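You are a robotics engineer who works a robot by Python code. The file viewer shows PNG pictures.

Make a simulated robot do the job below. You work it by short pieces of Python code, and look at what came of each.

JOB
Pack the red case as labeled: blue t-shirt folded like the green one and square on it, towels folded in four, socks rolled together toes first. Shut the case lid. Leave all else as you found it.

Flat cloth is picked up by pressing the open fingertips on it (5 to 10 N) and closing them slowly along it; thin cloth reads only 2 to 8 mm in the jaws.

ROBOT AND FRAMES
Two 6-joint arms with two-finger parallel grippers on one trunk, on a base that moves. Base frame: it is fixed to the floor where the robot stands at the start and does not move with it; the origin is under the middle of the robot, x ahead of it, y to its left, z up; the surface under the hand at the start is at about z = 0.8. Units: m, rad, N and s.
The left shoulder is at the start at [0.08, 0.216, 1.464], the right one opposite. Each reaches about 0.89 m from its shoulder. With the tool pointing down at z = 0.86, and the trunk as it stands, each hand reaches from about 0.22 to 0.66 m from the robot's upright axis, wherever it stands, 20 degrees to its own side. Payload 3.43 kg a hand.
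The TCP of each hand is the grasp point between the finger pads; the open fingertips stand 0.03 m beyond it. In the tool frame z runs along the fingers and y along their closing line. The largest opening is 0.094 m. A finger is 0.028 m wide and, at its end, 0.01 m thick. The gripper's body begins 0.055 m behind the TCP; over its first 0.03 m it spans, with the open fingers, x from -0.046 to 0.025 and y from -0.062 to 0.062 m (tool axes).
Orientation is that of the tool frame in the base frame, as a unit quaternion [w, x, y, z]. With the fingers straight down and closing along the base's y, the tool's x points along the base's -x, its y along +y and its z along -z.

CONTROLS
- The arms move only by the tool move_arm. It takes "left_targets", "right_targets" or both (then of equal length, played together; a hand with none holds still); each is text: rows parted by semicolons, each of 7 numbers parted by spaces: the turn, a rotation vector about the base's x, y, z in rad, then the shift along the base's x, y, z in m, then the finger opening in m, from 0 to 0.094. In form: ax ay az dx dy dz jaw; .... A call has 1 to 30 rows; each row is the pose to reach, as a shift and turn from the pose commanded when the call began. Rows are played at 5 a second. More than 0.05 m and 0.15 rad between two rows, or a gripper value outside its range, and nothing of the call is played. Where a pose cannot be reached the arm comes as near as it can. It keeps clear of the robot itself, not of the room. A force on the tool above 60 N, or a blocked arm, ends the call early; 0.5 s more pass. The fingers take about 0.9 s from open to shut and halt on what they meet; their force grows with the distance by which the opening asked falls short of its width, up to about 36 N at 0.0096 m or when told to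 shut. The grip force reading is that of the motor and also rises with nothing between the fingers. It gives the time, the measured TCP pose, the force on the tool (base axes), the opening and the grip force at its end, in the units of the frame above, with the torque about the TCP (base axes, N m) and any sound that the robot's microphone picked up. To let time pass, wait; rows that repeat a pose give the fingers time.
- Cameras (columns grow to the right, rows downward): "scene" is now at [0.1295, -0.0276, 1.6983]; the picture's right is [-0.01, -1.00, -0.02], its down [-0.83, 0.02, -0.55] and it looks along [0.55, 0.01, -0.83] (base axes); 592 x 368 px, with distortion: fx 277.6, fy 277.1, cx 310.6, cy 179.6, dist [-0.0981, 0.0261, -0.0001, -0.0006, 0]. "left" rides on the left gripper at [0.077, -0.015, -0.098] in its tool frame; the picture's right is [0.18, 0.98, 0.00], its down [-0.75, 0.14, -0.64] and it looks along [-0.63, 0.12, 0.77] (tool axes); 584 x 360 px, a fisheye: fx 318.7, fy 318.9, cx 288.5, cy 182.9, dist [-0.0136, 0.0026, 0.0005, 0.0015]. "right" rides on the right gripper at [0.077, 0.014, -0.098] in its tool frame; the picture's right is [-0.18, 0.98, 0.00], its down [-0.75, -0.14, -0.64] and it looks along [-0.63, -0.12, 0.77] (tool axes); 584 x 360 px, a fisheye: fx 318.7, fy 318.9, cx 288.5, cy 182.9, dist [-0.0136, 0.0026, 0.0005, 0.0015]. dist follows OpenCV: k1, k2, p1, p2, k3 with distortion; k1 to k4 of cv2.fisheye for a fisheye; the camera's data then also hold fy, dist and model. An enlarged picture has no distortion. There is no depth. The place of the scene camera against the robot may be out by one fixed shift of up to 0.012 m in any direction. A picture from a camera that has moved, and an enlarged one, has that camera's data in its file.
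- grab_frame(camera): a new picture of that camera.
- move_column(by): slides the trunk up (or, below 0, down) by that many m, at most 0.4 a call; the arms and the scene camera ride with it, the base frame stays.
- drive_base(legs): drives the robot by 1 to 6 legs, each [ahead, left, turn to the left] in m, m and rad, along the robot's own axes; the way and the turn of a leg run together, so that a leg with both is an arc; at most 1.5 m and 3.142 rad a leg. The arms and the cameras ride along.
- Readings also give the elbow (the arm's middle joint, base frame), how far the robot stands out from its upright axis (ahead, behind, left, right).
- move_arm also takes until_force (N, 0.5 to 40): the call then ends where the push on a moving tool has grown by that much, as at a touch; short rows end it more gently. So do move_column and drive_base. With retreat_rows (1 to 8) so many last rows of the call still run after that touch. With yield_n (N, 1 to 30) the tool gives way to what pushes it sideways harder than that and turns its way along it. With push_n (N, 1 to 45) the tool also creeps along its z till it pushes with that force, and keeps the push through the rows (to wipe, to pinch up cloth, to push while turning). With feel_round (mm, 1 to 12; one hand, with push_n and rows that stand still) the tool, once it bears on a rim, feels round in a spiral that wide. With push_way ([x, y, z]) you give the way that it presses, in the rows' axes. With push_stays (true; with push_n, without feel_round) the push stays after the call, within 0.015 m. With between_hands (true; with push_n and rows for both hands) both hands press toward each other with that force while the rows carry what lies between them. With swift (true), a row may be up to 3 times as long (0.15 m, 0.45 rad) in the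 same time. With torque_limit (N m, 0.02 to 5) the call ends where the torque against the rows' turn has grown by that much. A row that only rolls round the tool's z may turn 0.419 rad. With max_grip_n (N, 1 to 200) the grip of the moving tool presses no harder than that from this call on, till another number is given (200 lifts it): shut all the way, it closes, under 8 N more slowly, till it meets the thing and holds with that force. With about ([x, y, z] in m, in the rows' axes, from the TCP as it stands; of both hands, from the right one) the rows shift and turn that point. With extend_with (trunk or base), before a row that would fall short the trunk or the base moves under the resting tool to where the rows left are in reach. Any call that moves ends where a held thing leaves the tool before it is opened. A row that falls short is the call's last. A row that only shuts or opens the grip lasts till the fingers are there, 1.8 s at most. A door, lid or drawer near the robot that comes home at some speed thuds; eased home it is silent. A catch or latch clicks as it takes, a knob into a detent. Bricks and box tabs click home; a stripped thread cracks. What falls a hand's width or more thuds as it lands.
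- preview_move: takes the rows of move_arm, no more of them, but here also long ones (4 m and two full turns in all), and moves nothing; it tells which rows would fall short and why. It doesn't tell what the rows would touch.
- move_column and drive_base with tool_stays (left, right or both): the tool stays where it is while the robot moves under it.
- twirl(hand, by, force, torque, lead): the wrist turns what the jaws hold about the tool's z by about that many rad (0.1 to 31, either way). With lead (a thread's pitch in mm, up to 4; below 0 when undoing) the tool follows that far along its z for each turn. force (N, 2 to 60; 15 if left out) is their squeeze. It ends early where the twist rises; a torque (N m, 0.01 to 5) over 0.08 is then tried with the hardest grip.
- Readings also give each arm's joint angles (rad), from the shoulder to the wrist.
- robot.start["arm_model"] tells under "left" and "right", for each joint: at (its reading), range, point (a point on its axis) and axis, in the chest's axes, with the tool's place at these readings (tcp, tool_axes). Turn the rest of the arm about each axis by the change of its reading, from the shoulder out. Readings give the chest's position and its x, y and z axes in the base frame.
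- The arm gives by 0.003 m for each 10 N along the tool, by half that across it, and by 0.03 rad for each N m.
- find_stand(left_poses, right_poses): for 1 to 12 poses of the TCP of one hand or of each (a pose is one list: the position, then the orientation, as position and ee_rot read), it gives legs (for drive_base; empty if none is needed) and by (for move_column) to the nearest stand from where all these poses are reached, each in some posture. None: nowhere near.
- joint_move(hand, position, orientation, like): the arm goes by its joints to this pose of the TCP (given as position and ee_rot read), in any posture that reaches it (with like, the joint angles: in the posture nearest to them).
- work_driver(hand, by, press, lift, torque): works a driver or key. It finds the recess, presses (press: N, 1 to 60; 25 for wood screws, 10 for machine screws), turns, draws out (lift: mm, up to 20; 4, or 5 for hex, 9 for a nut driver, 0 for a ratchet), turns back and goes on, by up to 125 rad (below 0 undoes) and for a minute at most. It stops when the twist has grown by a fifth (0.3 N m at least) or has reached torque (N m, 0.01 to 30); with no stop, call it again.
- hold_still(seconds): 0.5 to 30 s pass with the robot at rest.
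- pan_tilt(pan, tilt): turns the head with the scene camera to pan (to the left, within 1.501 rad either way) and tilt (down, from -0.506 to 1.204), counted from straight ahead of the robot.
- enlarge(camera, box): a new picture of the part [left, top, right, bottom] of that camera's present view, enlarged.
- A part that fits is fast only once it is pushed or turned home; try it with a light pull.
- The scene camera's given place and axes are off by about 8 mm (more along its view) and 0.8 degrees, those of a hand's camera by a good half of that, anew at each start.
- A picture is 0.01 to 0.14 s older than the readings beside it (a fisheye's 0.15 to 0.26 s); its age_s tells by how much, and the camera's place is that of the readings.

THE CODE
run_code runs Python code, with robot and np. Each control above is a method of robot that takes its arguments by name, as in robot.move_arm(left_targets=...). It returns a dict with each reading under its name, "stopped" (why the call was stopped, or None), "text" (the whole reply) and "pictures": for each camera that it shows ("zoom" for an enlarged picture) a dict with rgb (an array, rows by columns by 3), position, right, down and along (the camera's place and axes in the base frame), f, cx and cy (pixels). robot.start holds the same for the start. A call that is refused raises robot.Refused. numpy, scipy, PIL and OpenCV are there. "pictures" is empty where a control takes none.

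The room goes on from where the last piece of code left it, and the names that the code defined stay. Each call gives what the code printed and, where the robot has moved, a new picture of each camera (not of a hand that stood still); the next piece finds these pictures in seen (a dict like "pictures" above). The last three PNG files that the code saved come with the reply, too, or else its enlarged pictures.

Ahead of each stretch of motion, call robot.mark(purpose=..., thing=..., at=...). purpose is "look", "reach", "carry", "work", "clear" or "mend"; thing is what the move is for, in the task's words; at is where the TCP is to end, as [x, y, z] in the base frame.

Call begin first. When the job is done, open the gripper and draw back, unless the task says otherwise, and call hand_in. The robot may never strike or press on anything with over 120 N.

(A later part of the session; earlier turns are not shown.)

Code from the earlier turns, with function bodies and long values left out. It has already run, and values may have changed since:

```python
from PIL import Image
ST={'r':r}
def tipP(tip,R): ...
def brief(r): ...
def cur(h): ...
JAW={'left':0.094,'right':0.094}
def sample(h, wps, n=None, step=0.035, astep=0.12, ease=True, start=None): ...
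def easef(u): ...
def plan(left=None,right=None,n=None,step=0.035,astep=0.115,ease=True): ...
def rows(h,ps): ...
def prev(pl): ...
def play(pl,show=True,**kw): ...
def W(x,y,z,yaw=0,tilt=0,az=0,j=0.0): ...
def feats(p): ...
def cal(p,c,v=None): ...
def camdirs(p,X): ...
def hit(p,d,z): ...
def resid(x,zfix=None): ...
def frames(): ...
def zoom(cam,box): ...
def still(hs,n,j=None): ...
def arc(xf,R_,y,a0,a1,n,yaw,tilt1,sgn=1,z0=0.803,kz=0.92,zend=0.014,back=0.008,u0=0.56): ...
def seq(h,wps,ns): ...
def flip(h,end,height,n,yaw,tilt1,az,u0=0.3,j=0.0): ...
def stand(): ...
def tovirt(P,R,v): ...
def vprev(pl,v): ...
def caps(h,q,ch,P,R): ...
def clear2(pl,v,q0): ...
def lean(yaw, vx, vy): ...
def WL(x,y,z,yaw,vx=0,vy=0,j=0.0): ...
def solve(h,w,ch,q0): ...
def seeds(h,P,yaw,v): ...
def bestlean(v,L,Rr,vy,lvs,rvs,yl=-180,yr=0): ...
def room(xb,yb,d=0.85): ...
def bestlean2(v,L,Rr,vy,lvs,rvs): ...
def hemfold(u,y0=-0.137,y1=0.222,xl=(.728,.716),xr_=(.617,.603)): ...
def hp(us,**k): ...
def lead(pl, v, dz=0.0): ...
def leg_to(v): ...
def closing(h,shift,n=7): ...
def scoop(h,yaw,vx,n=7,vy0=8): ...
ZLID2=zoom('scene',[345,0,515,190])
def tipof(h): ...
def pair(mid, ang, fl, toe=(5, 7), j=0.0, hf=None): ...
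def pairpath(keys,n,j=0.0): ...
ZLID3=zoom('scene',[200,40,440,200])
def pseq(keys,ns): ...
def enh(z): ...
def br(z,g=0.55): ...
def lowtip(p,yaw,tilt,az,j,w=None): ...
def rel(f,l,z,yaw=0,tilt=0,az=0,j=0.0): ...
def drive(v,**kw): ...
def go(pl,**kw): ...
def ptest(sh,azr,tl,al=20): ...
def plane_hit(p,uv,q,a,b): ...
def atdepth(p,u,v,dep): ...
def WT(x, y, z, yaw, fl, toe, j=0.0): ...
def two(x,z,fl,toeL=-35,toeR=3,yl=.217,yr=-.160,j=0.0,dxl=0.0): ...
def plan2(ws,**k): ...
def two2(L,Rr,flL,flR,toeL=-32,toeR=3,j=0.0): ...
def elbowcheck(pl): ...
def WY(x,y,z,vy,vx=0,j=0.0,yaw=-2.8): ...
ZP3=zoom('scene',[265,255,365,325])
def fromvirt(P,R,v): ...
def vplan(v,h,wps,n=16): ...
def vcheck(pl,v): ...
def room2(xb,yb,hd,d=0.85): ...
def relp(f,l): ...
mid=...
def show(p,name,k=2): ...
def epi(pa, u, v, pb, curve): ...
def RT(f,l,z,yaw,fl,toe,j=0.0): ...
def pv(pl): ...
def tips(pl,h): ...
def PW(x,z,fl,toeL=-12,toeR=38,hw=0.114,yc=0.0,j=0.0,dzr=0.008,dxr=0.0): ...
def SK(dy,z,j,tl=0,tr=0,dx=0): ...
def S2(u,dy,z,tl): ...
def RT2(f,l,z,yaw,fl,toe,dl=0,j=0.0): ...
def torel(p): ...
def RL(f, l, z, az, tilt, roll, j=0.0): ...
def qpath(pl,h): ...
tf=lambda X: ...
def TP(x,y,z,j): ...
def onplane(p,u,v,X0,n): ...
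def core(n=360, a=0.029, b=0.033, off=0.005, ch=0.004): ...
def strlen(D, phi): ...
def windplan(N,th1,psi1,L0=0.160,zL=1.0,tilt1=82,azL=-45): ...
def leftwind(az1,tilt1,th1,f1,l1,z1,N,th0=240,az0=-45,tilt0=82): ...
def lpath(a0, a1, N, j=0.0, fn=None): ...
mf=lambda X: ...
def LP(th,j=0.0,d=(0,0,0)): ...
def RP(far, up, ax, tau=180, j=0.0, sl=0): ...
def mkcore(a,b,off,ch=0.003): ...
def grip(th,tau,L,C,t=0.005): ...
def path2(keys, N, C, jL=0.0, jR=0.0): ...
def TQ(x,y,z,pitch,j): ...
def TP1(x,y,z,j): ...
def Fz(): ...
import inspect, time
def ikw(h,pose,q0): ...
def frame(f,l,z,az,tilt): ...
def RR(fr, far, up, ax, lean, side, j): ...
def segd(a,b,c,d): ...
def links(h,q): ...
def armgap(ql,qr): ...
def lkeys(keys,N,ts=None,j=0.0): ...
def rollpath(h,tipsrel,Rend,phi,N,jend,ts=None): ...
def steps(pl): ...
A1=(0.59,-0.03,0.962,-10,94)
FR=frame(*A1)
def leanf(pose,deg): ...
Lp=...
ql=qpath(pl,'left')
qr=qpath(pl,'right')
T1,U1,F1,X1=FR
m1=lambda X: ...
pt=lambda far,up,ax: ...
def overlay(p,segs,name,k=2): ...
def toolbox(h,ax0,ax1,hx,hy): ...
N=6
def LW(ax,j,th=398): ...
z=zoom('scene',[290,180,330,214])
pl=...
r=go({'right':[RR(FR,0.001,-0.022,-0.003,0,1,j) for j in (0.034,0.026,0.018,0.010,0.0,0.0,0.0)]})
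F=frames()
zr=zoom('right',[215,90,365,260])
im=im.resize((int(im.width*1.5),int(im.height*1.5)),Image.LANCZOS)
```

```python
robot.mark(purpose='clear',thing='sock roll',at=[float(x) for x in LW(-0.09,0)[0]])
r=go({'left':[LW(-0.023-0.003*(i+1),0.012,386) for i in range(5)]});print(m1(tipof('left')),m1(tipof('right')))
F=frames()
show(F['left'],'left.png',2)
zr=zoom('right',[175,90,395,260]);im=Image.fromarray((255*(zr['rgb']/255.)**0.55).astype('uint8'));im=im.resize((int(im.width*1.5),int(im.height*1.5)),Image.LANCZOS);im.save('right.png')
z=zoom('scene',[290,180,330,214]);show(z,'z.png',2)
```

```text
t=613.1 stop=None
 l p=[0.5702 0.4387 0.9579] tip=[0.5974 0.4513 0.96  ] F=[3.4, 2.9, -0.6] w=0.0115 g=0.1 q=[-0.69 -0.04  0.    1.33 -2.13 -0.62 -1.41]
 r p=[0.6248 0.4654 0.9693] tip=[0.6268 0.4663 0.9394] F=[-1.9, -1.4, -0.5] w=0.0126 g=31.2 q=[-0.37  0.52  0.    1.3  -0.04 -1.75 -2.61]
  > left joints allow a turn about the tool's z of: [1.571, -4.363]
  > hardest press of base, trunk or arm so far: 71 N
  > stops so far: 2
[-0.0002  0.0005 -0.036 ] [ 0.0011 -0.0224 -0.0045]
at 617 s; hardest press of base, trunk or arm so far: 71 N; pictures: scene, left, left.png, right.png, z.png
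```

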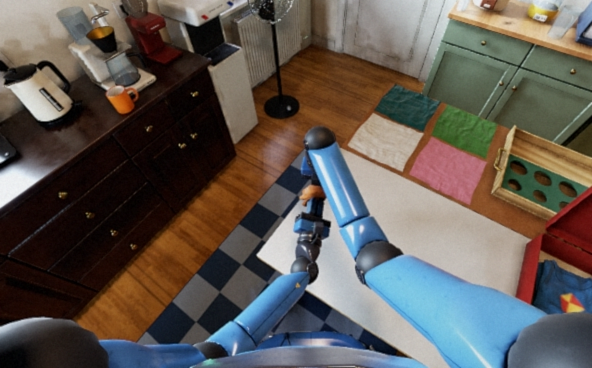

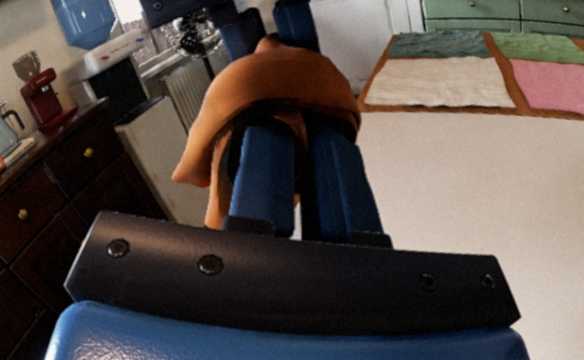

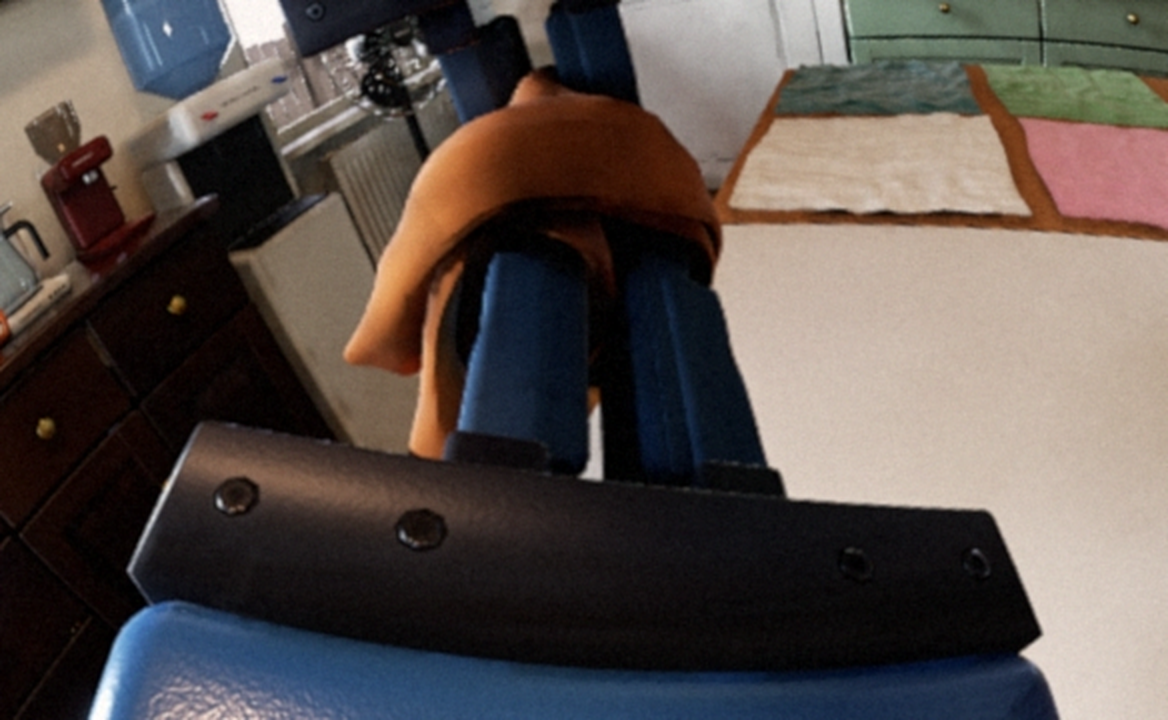

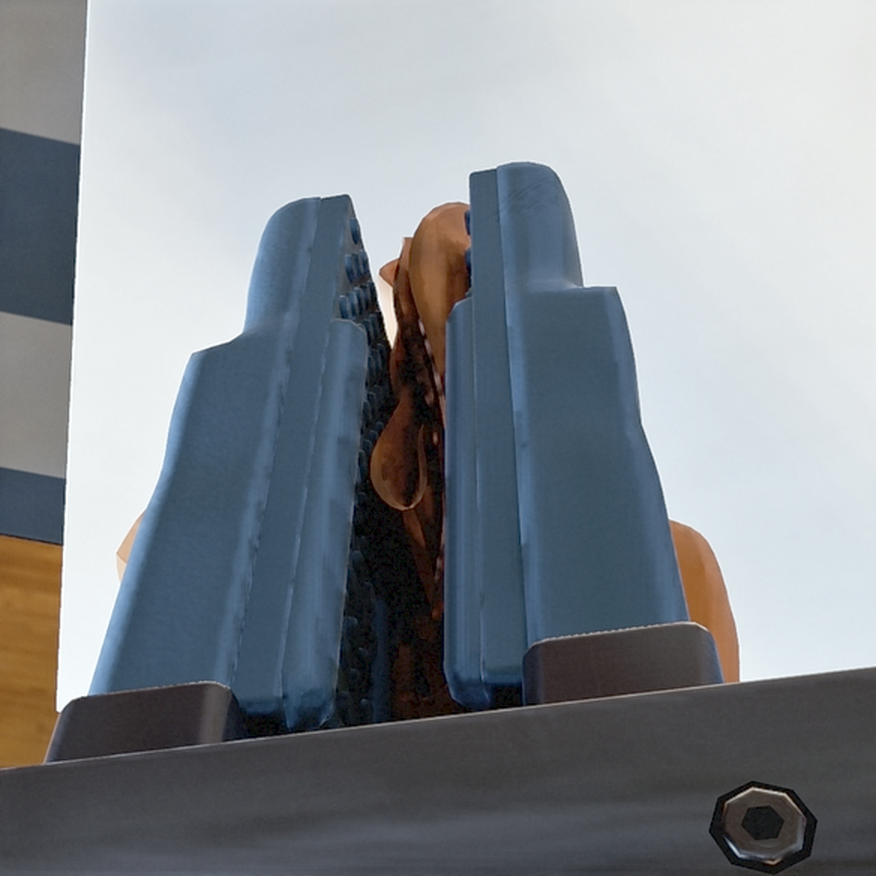

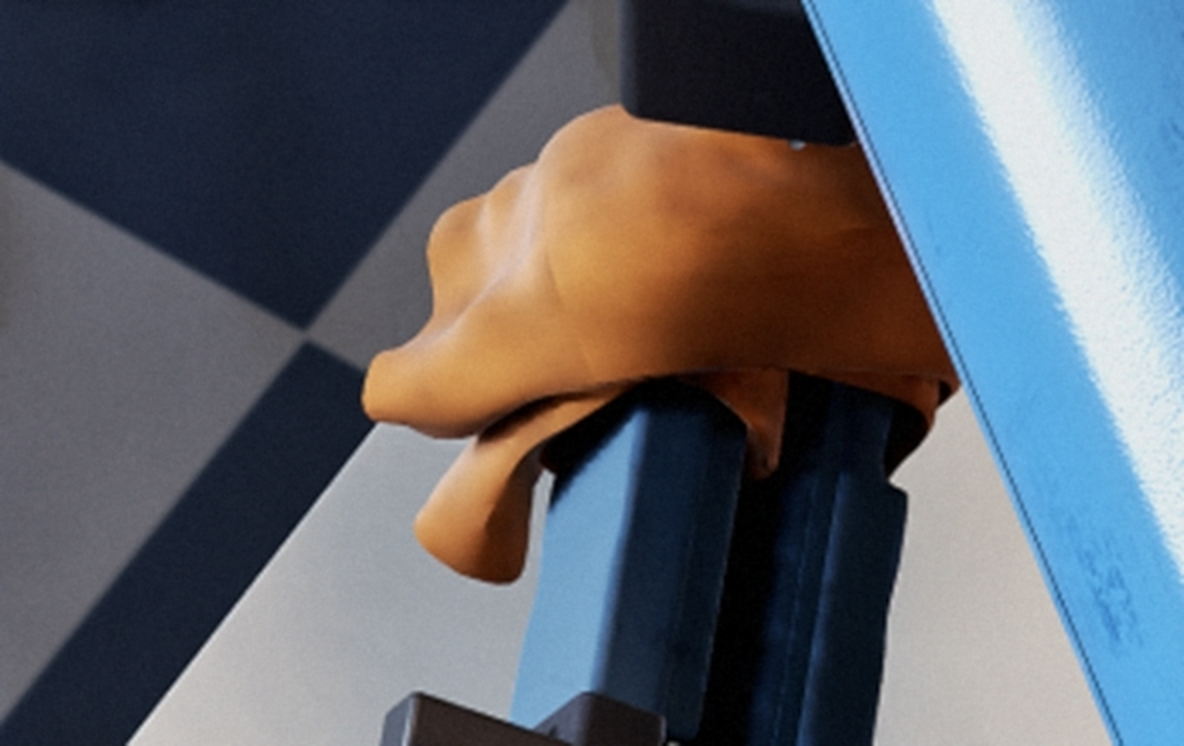

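```python
r=go({'left':[LW(-0.038-0.003*(i+1),0.012,386) for i in range(6)]});print(m1(tipof('left')),m1(tipof('right')))
F=frames()
show(F['left'],'left.png',2)
z=zoom('scene',[290,182,330,216]);show(z,'z.png',2)
```

```text
t=619.1 stop=None
 l p=[0.5513 0.4309 0.9557] tip=[0.5785 0.4435 0.9577] F=[1.4, 1.4, -1.1] w=0.0122 g=0.1 q=[-0.72 -0.09  0.    1.38 -2.1  -0.64 -1.44]
 r p=[0.6257 0.4656 0.9698] tip=[0.6277 0.4665 0.9399] F=[0.2, -0.7, -0.7] w=0.0126 g=30.8 q=[-0.36  0.52  0.    1.3  -0.04 -1.75 -2.61]
  > left joints allow a turn about the tool's z of: [1.571, -4.363]
  > hardest press of base, trunk or arm so far: 71 N
  > stops so far: 2
[ 0.0006 -0.0003 -0.0565] [ 0.0009 -0.0219 -0.0036]
at 620 s; hardest press of base, trunk or arm so far: 71 N; pictures: scene, left, left.png, z.png
```

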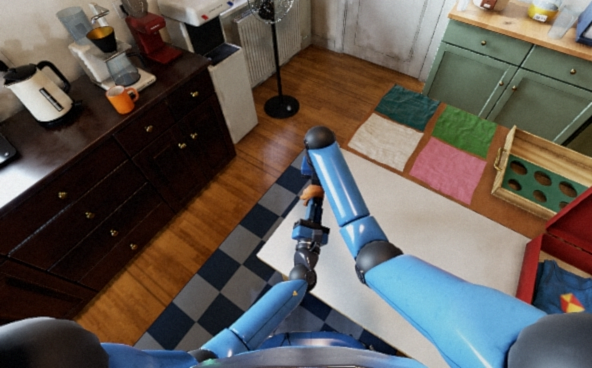

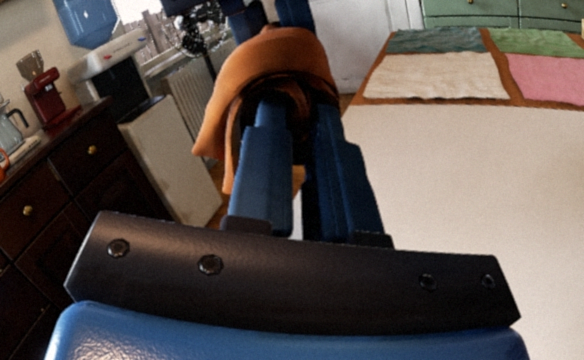

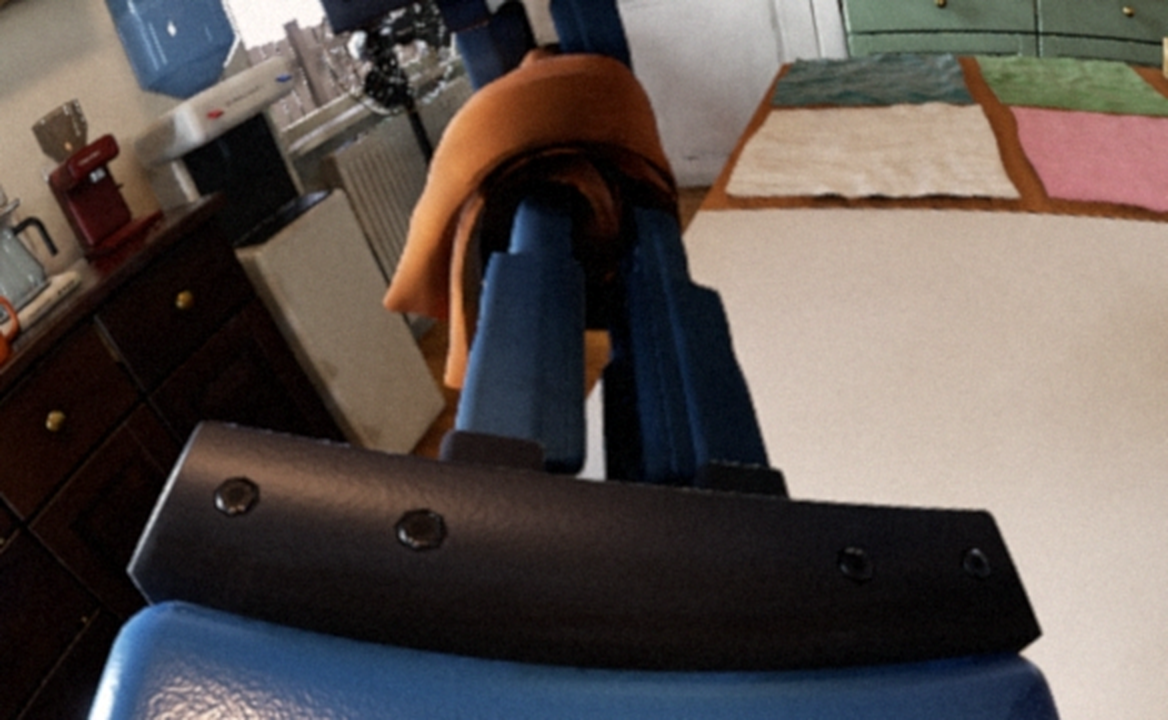

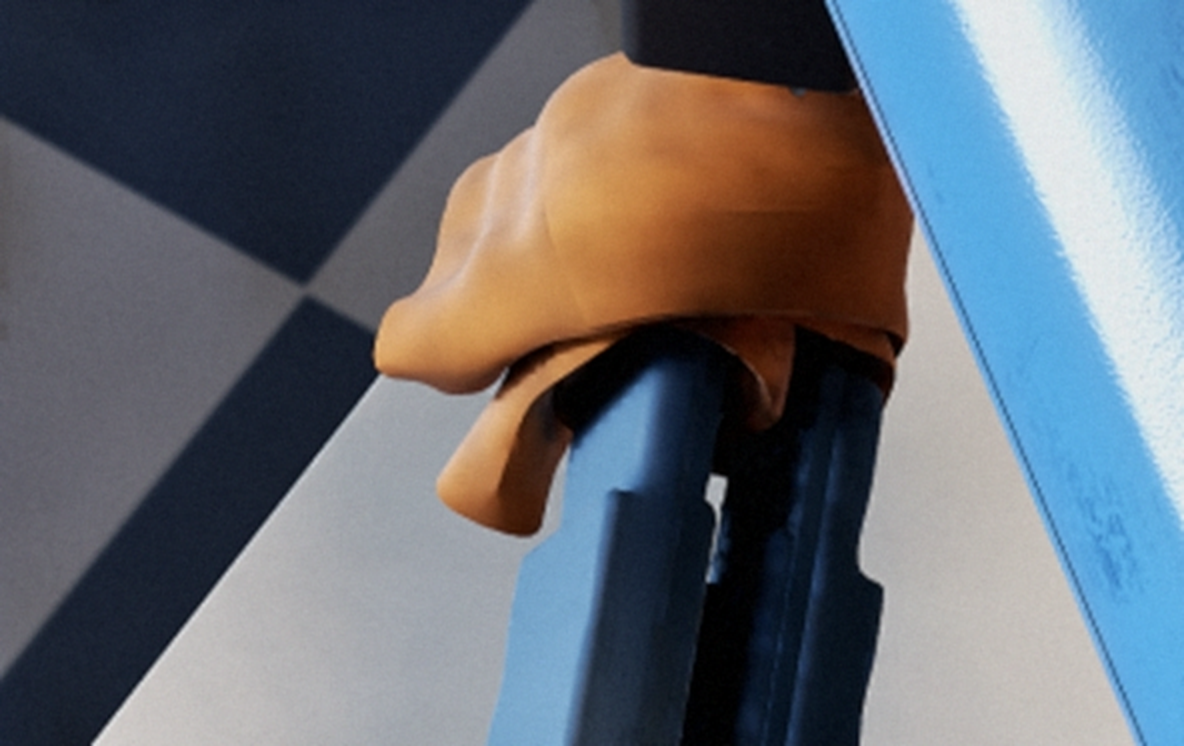

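```python
def LW2(ax,up,j,th):
    P,R,_=RL(*A1,th,j);return (P+X1*ax+U1*up,R,j)
pl={'left':[LW2(a,u,0.012,th) for a,u,th in [(-0.061,0,386),(-0.068,0,386),(-0.077,-0.002,384),(-0.086,-0.010,379),(-0.092,-0.022,372),(-0.095,-0.033,365),(-0.096,-0.04,361)]]}
print(pv(pl),qpath(pl,'left')[-1])
r=go(pl)
F=frames()
show(F['left'],'left.png',2)
zl=zoom('left',[200,0,370,130]);im=Image.fromarray((255*(zl['rgb']/255.)**0.6).astype('uint8'));im=im.resize((int(im.width*1.8),int(im.height*1.8)),Image.LANCZOS);im.save('zl.png')
z=zoom('scene',[290,180,330,214]);show(z,'z.png',2)
```

```text
([], 'every row is in reach') [-0.79 -0.12  0.    1.26 -2.17 -0.77 -0.88  0.  ]
t=621.4 stop=None
 l p=[0.5181 0.4142 0.9128] tip=[0.5453 0.4267 0.9149] F=[0.7, 1.8, -0.9] w=0.0122 g=0.1 q=[-0.79 -0.11  0.    1.24 -2.19 -0.78 -0.85]
 r p=[0.6256 0.4656 0.9698] tip=[0.6276 0.4665 0.9399] F=[0.4, -0.8, -0.7] w=0.0126 g=30.8 q=[-0.36  0.52  0.    1.3  -0.04 -1.75 -2.61]
  > left joints allow a turn about the tool's z of: [2.094, -3.84]
  > hardest press of base, trunk or arm so far: 71 N
  > stops so far: 2
at 621 s; hardest press of base, trunk or arm so far: 71 N; pictures: scene, left, left.png, zl.png, z.png
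```

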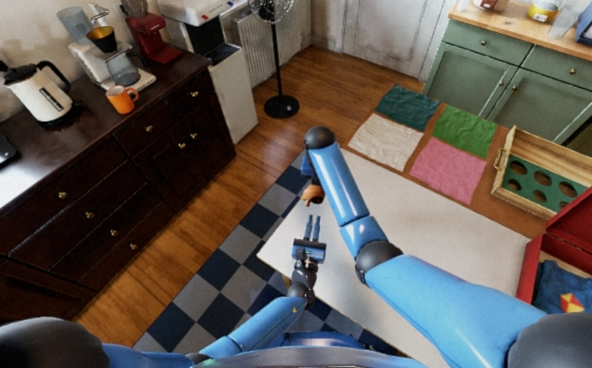

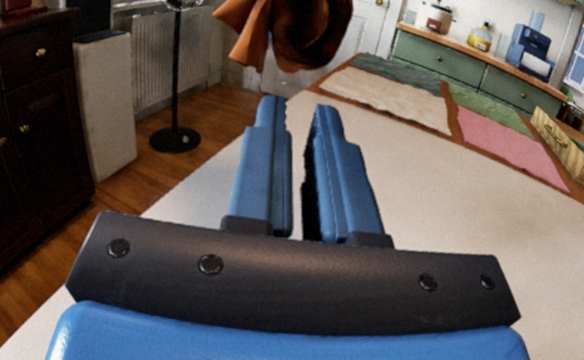

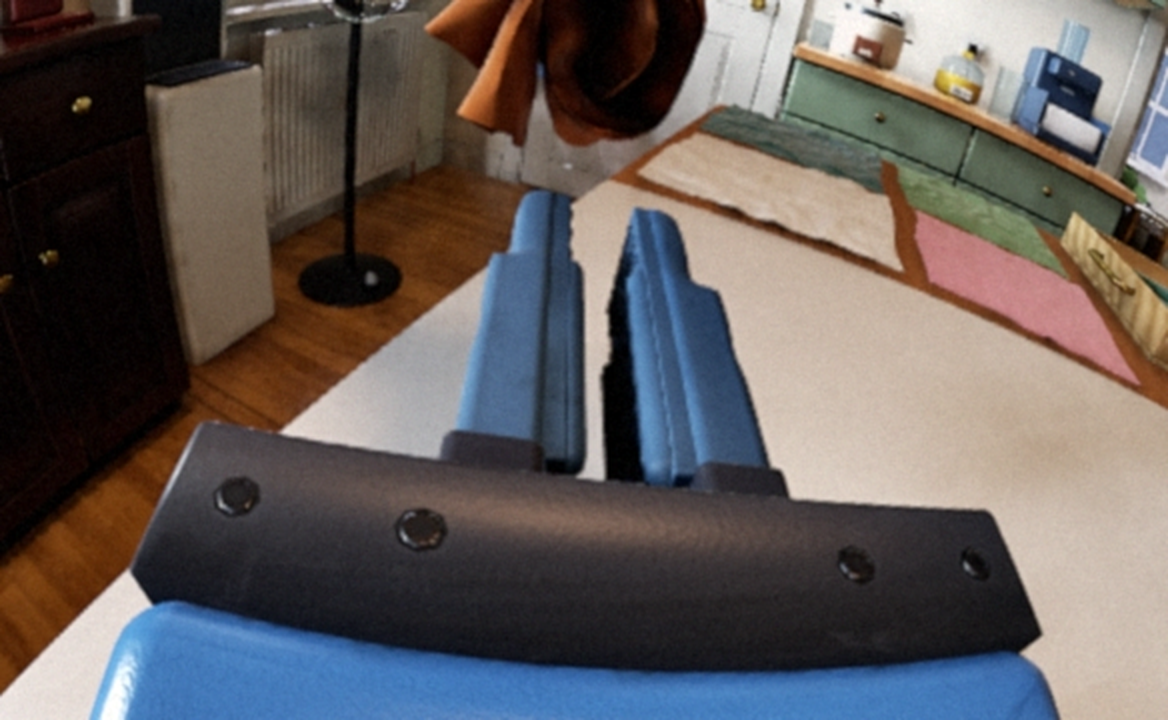

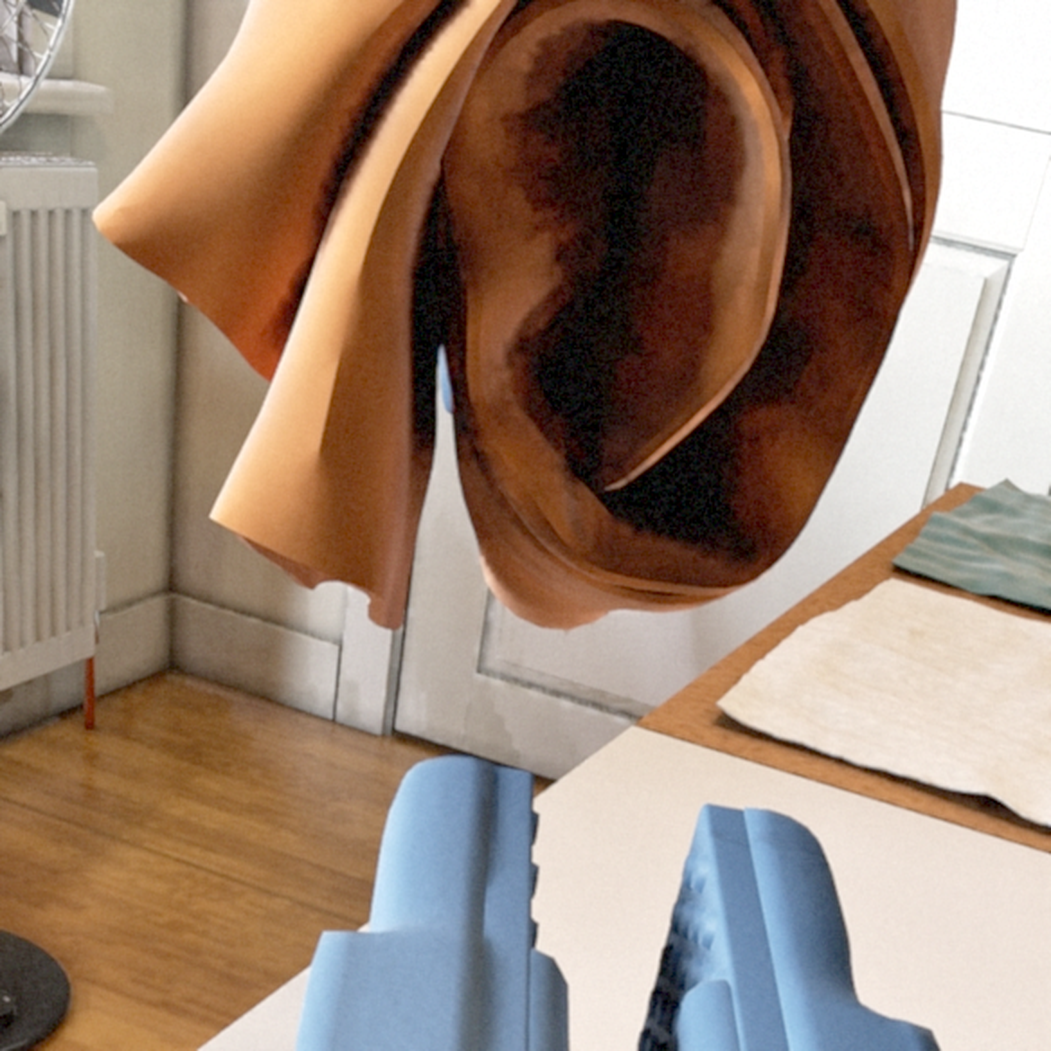

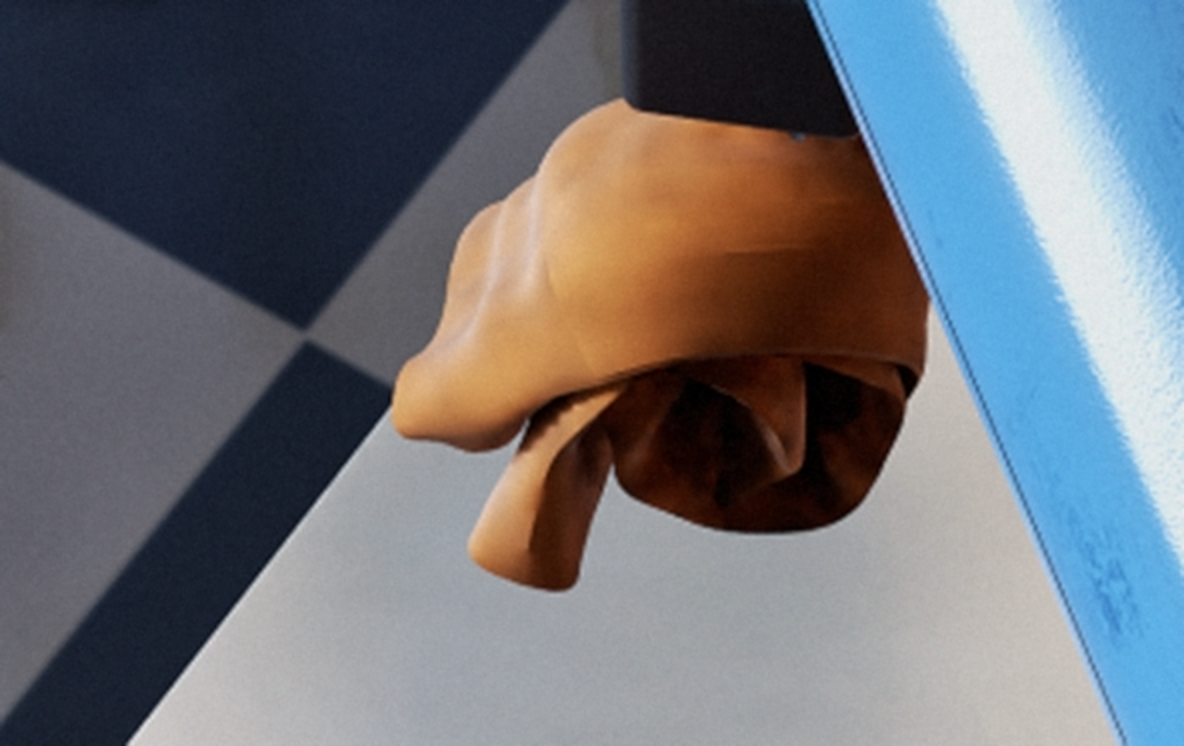

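```python
import os,glob
print(os.getcwd());print([(f,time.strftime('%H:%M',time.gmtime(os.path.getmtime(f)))) for f in sorted(glob.glob('*.png'),key=os.path.getmtime)])
pics=[k for k,v in globals().items() if isinstance(v,dict) and 'rgb' in v]
for k in pics:
    v=globals()[k];print(k,np.round(v['position'],2),np.round(v['along'],2),round(v['f']),v['rgb'].shape)
show(robot.start['pictures']['scene'],'start.png',2)
```

```text
/workdir/runs/start0
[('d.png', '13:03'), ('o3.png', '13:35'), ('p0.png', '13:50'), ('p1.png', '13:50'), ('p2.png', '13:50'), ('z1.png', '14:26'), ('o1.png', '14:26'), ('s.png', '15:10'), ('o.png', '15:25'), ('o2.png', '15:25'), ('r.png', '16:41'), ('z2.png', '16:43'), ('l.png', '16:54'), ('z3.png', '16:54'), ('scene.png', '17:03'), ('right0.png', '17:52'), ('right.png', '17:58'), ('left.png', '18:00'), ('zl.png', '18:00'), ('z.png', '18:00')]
p [ 0.22 -0.45  0.9 ] [ 0.74 -0.41 -0.54] 319 (360, 584, 3)
S0 [ 0.13 -0.03  1.7 ] [ 0.55  0.01 -0.83] 278 (368, 592, 3)
z1 [ 0.13 -0.03  1.7 ] [ 0.55  0.01 -0.83] 1985 (373, 592, 3)
z2 [ 0.22 -0.45  0.9 ] [ 0.74 -0.41 -0.54] 1226 (584, 584, 3)
z [0.21 0.21 1.68] [ 0.47  0.32 -0.82] 3035 (373, 592, 3)
ZR1 [ 0.42 -0.25  1.1 ] [ 0.63 -0.12 -0.77] 664 (584, 584, 3)
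zs [0.21 0.21 1.68] [ 0.47  0.32 -0.82] 1369 (373, 592, 3)
ZS1 [ 0.13 -0.03  1.7 ] [ 0.55  0.01 -0.83] 1170 (373, 592, 3)
ZR2 [ 0.42 -0.25  1.1 ] [ 0.63 -0.12 -0.77] 921 (584, 584, 3)
ZL1 [0.37 0.08 1.1 ] [ 0.63  0.12 -0.77] 592 (584, 584, 3)
ZG [ 0.56 -0.26  1.1 ] [ 0.63 -0.12 -0.77] 585 (584, 584, 3)
ZY [ 0.28 -0.03  1.7 ] [ 0.55  0.01 -0.83] 1671 (373, 592, 3)
ZC1 [ 0.28 -0.03  1.7 ] [ 0.55  0.01 -0.83] 810 (373, 592, 3)
ZL2 [0.52 0.08 1.1 ] [ 0.63  0.12 -0.77] 507 (584, 584, 3)
ZLID1 [ 0.28 -0.03  1.7 ] [ 0.55  0.01 -0.83] 799 (373, 592, 3)
ZC2 [ 0.28 -0.03  1.7 ] [ 0.55  0.   -0.83] 810 (373, 592, 3)
ZSH2 [ 0.28 -0.03  1.7 ] [ 0.55  0.   -0.83] 594 (373, 592, 3)
ZP2 [ 0.28 -0.03  1.7 ] [ 0.55  0.   -0.83] 1448 (373, 592, 3)
ZGc [ 0.57 -0.25  1.1 ] [ 0.63 -0.12 -0.76] 585 (584, 584, 3)
ZS [0.24 0.25 1.65] [ 0.53 -0.21 -0.82] 777 (373, 592, 3)
za [ 0.48 -0.24  1.26] [ 0.63  0.67 -0.39] 941 (584, 584, 3)
zb [ 0.29 -0.37  1.67] [ 0.57 -0.01 -0.82] 1063 (373, 592, 3)
zc [ 0.51 -0.02  0.99] [ 0.75 -0.32  0.58] 843 (584, 584, 3)
ZLID2 [0.24 0.25 1.6 ] [ 0.53 -0.21 -0.82] 502 (373, 592, 3)
ZLID3 [ 0.29 -0.35  1.74] [ 0.58  0.01 -0.81] 620 (373, 592, 3)
ZL1c [ 0.27 -0.03  1.71] [ 0.56  0.01 -0.83] 799 (373, 592, 3)
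Fl [ 0.65 -0.18  1.2 ] [ 0.44 -0.7  -0.56] 319 (360, 584, 3)
Fr [ 0.65 -0.47  1.2 ] [ 0.43  0.73 -0.54] 319 (360, 584, 3)
ZPa [ 0.59 -0.19  1.07] [ 0.25 -0.69 -0.69] 493 (584, 584, 3)
ZPb [ 0.59 -0.48  1.06] [ 0.23  0.71 -0.67] 457 (584, 584, 3)
ZPc [ 0.29 -0.35  1.74] [ 0.58  0.01 -0.82] 1428 (373, 592, 3)
Pb0 [ 0.29 -0.35  1.74] [ 0.58  0.01 -0.81] 1428 (373, 592, 3)
Pb1 [ 0.29 -0.35  1.74] [ 0.58  0.01 -0.81] 1428 (373, 592, 3)
ZPd [ 0.53 -0.05  1.09] [ 0.43 -0.5  -0.76] 672 (584, 584, 3)
Pb2 [ 0.29 -0.35  1.74] [ 0.58  0.01 -0.81] 1428 (373, 592, 3)
ZY2 [0.56 0.41 1.11] [ 0.9   0.12 -0.42] 789 (584, 584, 3)
ZCR [0.24 0.25 1.75] [ 0.57 -0.01 -0.82] 962 (373, 592, 3)
ZT [0.24 0.25 1.75] [ 0.57 -0.01 -0.82] 1092 (373, 592, 3)
ZY3 [0.79 0.68 1.09] [ 0.11 -0.64 -0.76] 844 (584, 584, 3)
ZY4 [0.99 0.83 1.75] [ 0.01 -0.59 -0.81] 1110 (373, 592, 3)
z1_ [0.48 0.75 0.85] [ 0.45 -0.68 -0.58] 2179 (584, 584, 3)
z2_ [0.48 0.75 0.85] [ 0.45 -0.68 -0.58] 2179 (584, 584, 3)
z3_ [0.48 0.75 0.85] [ 0.45 -0.68 -0.58] 1914 (584, 584, 3)
ZY5 [0.99 0.83 1.75] [ 0.01 -0.59 -0.81] 1111 (373, 592, 3)
zd [0.16 0.02 1.74] [ 0.57  0.01 -0.82] 1578 (373, 592, 3)
zc0 [0.39 0.01 0.99] [ 0.9  -0.25  0.37] 725 (584, 584, 3)
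zc2 [0.44 0.02 1.  ] [ 0.81 -0.32  0.49] 707 (584, 584, 3)
zd2 [0.16 0.02 1.74] [ 0.57  0.01 -0.82] 1578 (373, 592, 3)
ZC3 [0.29 0.03 1.74] [ 0.57  0.   -0.82] 948 (373, 592, 3)
ZC2c [ 0.27 -0.03  1.71] [ 0.56  0.01 -0.83] 810 (373, 592, 3)
S0c [ 0.12 -0.03  1.71] [ 0.56  0.01 -0.83] 278 (368, 592, 3)
ZP3 [ 0.29 -0.37  1.67] [ 0.57 -0.01 -0.82] 1399 (373, 592, 3)
zs2 [ 0.07 -0.21  1.67] [ 0.51 -0.24 -0.83] 1558 (373, 592, 3)
zr [0.69 0.48 1.07] [-0.58 -0.13 -0.81] 786 (584, 584, 3)
zl [0.42 0.38 0.98] [ 0.78  0.24 -0.58] 938 (584, 584, 3)
zl2 [ 0.49 -0.17  1.26] [-0.34 -0.66 -0.67] 1370 (584, 584, 3)
z4 [0.45 0.43 1.29] [ 0.87 -0.2  -0.45] 862 (584, 584, 3)
z5 [0.47 0.47 1.17] [ 0.41 -0.2  -0.89] 1389 (584, 584, 3)
z0 [0.21 0.21 1.68] [ 0.47  0.32 -0.82] 1471 (373, 592, 3)
at 621 s; hardest press of base, trunk or arm so far: 71 N; pictures: start.png
```

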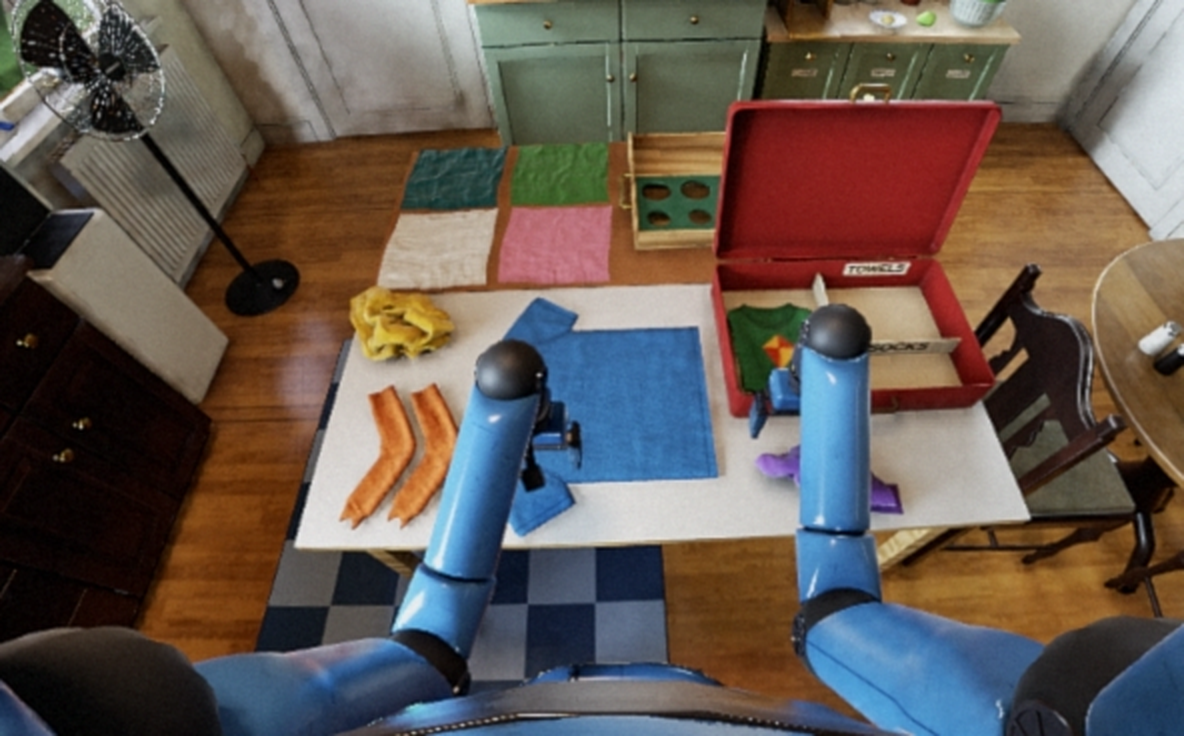

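```python
show(ZLID2,'a.png',2);show(ZLID3,'b.png',2);show(ZP3,'c.png',2)
```

```text
at 621 s; hardest press of base, trunk or arm so far: 71 N; pictures: a.png, b.png, c.png
```

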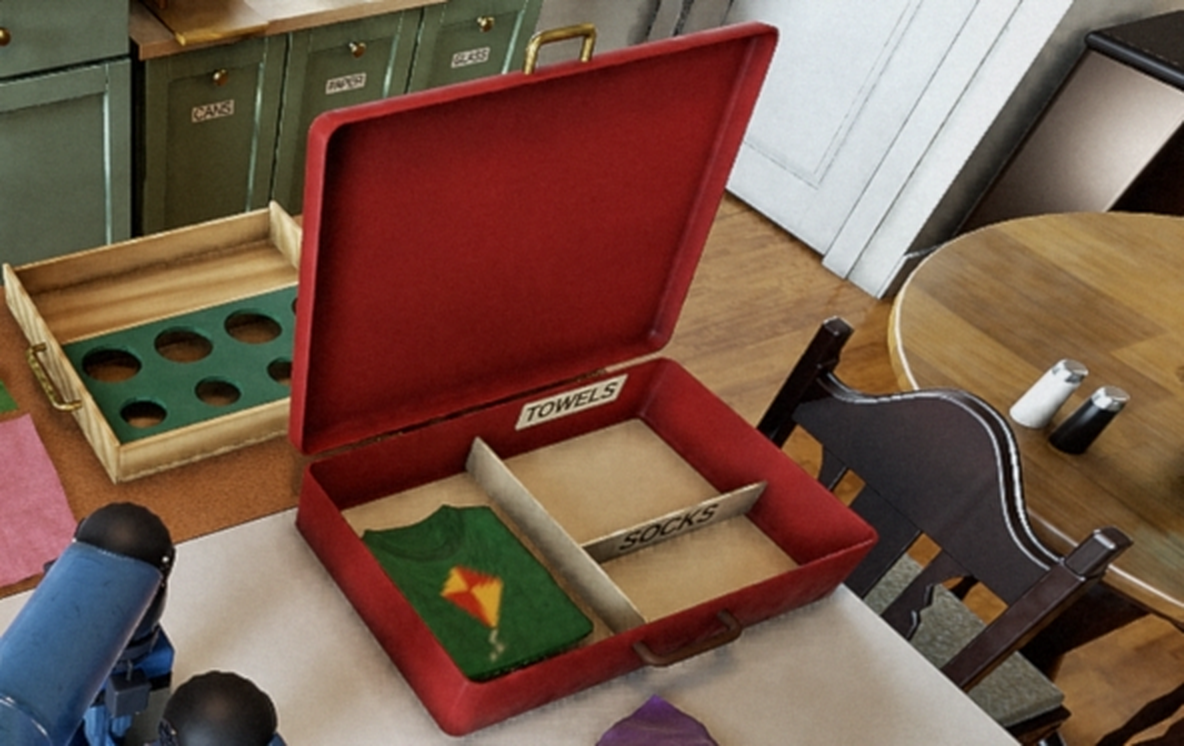

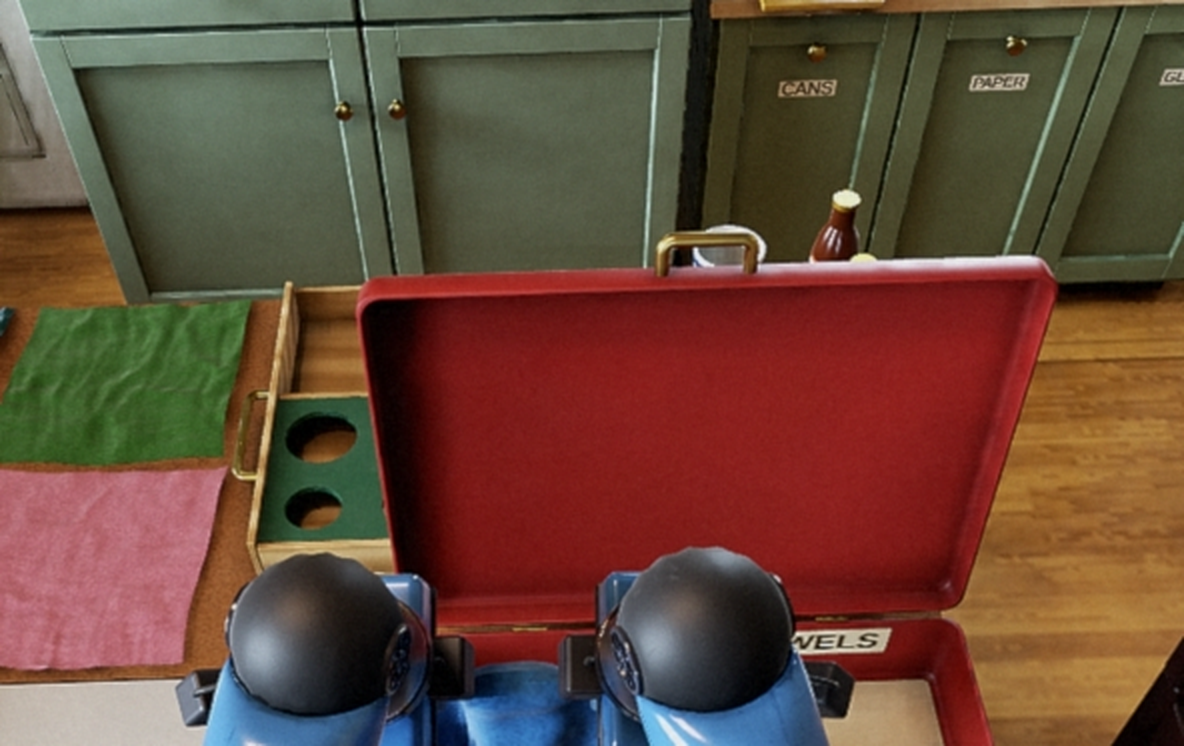

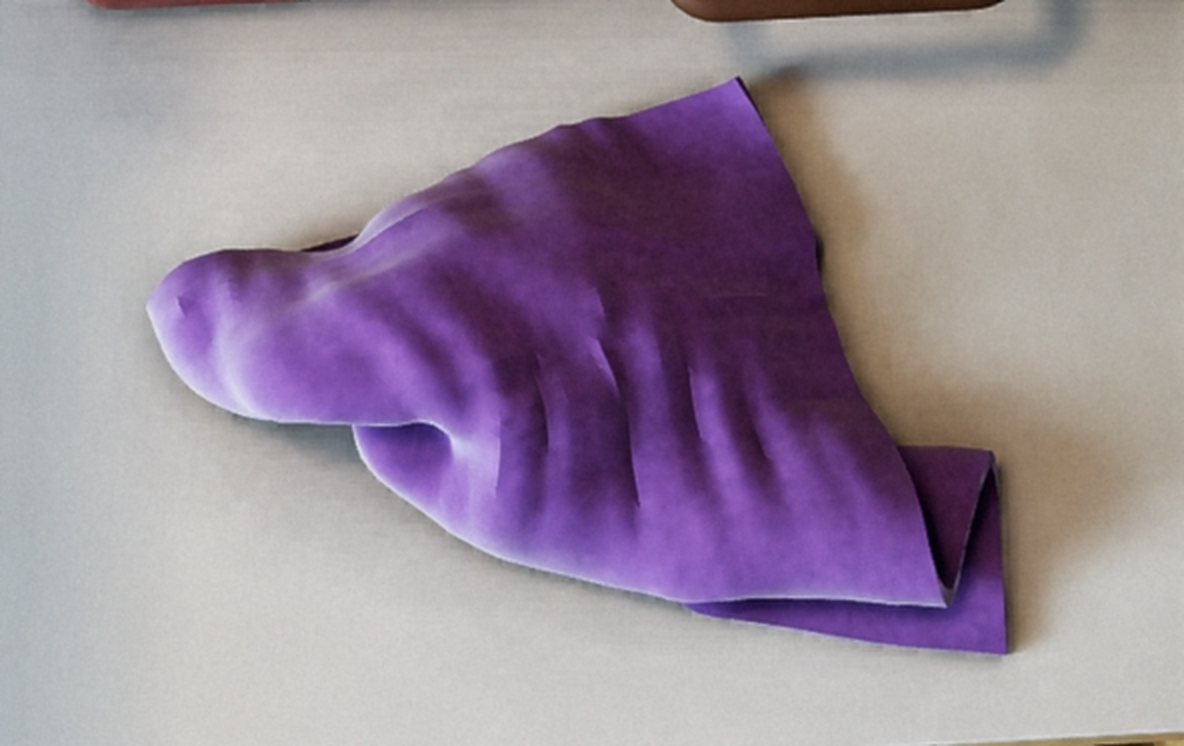

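```python
V=(0.19,-0.35,0.0)
def PL(x,y,z,beta,yaw=0,j=0.0,dy=0.0):
    # right tool: camera forward, palm leaned toward +y by beta; tips at x,y,z; dy shifts along the tool's y
    a=np.radians(yaw);b=np.radians(beta);xx=np.array([np.cos(a),np.sin(a),0]);lf=np.array([-np.sin(a),np.cos(a),0])
    zz=-lf*np.sin(b)-np.array([0,0,np.cos(b)]);R=np.c_[xx,np.cross(zz,xx),zz]
    return (tipP(np.array([x,y,z])+R[:,1]*dy,R),R,j)
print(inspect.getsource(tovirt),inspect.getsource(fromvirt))
carry=PL(0.69,-0.57,0.975,14,-14)
for nm,w in dict(carry=carry,a=PL(0.692,-0.575,0.87,42,-4),b=PL(0.692,-0.57,0.826,45,0),c=PL(0.692,-0.505,0.82,35,0),d=PL(0.712,-0.50,0.90,30,0)).items():
    w2=tovirt(w[0],w[1],V);print(nm,np.round(ikw('right',w2,ST['r']['right_joint angles'])[0],2),torel(w2[0]))
cw=tovirt(carry[0],carry[1],V)+(0.0,)
N=16
print(torel(tipof('left')))
Lp=lkeys([(0.497,-0.013,0.915,-10,94,361),(0.485,0.07,0.92,-5,88,350),(0.475,0.19,0.96,6,74,325),(0.47,0.30,1.0,15,60,300)],N,j=0.012)
mid=(cur('right')[0]+np.array([0.012,-0.03,0.02]),cur('right')[1],0.0)
pl={'left':Lp,'right':plan(right=[mid,cw],n=N)['right']};print(steps(pl),len(pl['right']))
ql=qpath(pl,'left');qr=qpath(pl,'right')
for i in range(0,N,3): print(ql[i],qr[i],round(armgap(ql[i][:7],qr[i][:7]),3),torel(tips(pl,'right')[i]))
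print(pv(pl),leg_to(V))
```

```text
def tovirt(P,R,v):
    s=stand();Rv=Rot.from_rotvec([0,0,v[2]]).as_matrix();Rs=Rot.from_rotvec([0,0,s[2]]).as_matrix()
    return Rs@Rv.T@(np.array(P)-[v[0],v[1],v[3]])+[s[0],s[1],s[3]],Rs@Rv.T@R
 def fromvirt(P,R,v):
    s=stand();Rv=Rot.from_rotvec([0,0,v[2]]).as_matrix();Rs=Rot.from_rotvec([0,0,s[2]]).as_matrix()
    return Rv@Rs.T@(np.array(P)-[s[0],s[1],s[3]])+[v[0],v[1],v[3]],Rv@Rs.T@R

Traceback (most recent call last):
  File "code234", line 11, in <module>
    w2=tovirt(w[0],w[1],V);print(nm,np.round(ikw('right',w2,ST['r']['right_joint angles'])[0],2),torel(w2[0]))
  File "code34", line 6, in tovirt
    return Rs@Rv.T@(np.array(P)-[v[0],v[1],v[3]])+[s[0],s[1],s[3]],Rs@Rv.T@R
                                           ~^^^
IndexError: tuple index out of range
at 621 s; hardest press of base, trunk or arm so far: 71 N; pictures: none, as the robot has not moved
```

```python
print(stand())
V=(0.19,-0.35,0.0,stand()[3])
for nm,w in dict(carry=carry,a=PL(0.692,-0.575,0.87,42,-4),b=PL(0.692,-0.57,0.826,45,0),c=PL(0.692,-0.505,0.82,35,0),d=PL(0.712,-0.50,0.90,30,0)).items():
    w2=tovirt(w[0],w[1],V);o=ikw('right',w2,ST['r']['right_joint angles']);print(nm,np.round(o[0],2),round(o[1],4),torel(w2[0]))
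cw=tovirt(carry[0],carry[1],V)+(0.0,)
N=16
print(torel(tipof('left')))
Lp=lkeys([(0.497,-0.013,0.915,-10,94,361),(0.485,0.07,0.92,-5,88,350),(0.475,0.19,0.96,6,74,325),(0.47,0.30,1.0,15,60,300)],N,j=0.012)
mid=(cur('right')[0]+np.array([0.012,-0.03,0.02]),cur('right')[1],0.0)
pl={'left':Lp,'right':plan(right=[mid,cw],n=N)['right']};print(steps(pl),len(pl['right']))
ql=qpath(pl,'left');qr=qpath(pl,'right')
for i in range(0,N,3): print(ql[i],qr[i],round(armgap(ql[i][:7],qr[i][:7]),3),torel(tips(pl,'right')[i]))
print(pv(pl),leg_to(V))
```

```text
[ 0.1279  0.1551  0.606  -0.0365]
carry [-0.1   0.25  0.    1.75 -0.25 -2.01 -2.91] 0.0194 [ 0.5018 -0.213   1.0041]
a [-0.32  0.31  0.    1.21 -0.67 -1.79 -2.82] 0.0 [ 0.5034 -0.205   0.8923]
b [-0.36  0.33  0.    1.   -0.71 -1.65 -2.73] 0.0 [ 0.502  -0.1988  0.8472]
c [-0.42  0.35  0.    1.04 -0.54 -1.66 -2.7 ] 0.0 [ 0.502  -0.1378  0.8446]
d [-0.38  0.35  0.    1.33 -0.49 -1.86 -2.86] 0.0 [ 0.522 -0.135  0.926]
[ 0.4978 -0.0145  0.9149]
{'left': (np.float64(0.031), 0.148), 'right': (np.float64(0.016), 0.025)} 16
[-0.78 -0.14  0.    1.28 -2.17 -0.76 -0.88  0.  ] [-0.35  0.51  0.    1.32 -0.02 -1.77 -2.62  0.  ] 0.241 [ 0.587  -0.0351  0.9448]
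[-0.71 -0.23  0.    1.41 -2.1  -0.69 -0.86  0.  ] [-0.3   0.47  0.    1.43 -0.02 -1.85 -2.67  0.  ] 0.264 [ 0.5793 -0.0642  0.9607]
[-0.57 -0.35  0.    1.63 -1.88 -0.55 -0.9   0.  ] [-0.25  0.43  0.    1.51 -0.07 -1.93 -2.72  0.  ] 0.299 [ 0.5626 -0.1051  0.9672]
[-0.31 -0.47  0.    1.95 -1.11 -0.45 -1.38  0.  ] [-0.2   0.38  0.    1.6  -0.14 -2.01 -2.79  0.  ] 0.349 [ 0.5415 -0.1502  0.9719]
[-0.04 -0.48  0.    2.14 -0.43 -0.57 -1.82  0.  ] [-0.14  0.31  0.    1.69 -0.2  -2.01 -2.86  0.01] 0.396 [ 0.5186 -0.1914  0.9743]
[ 0.13 -0.43  0.    2.23 -0.17 -0.77 -1.92  0.  ] [-0.1   0.25  0.    1.75 -0.25 -2.01 -2.91  0.02] 0.428 [ 0.5   -0.22   0.975]
([], 'right hand would fall short: row 10, 11, 12, 13, 14, 15, 16 (row 10: joint 5 at its end (1 is at the shoulder); short by 0.009 m and 0.017 rad; the last pose is in reach with the trunk moved by 0.05 m; with extend_with the robot looks for a place from which the rows are in reach)') [-0.09285748081987683, -0.5083632801591019, -0.606]
at 621 s; hardest press of base, trunk or arm so far: 71 N; pictures: scene
```

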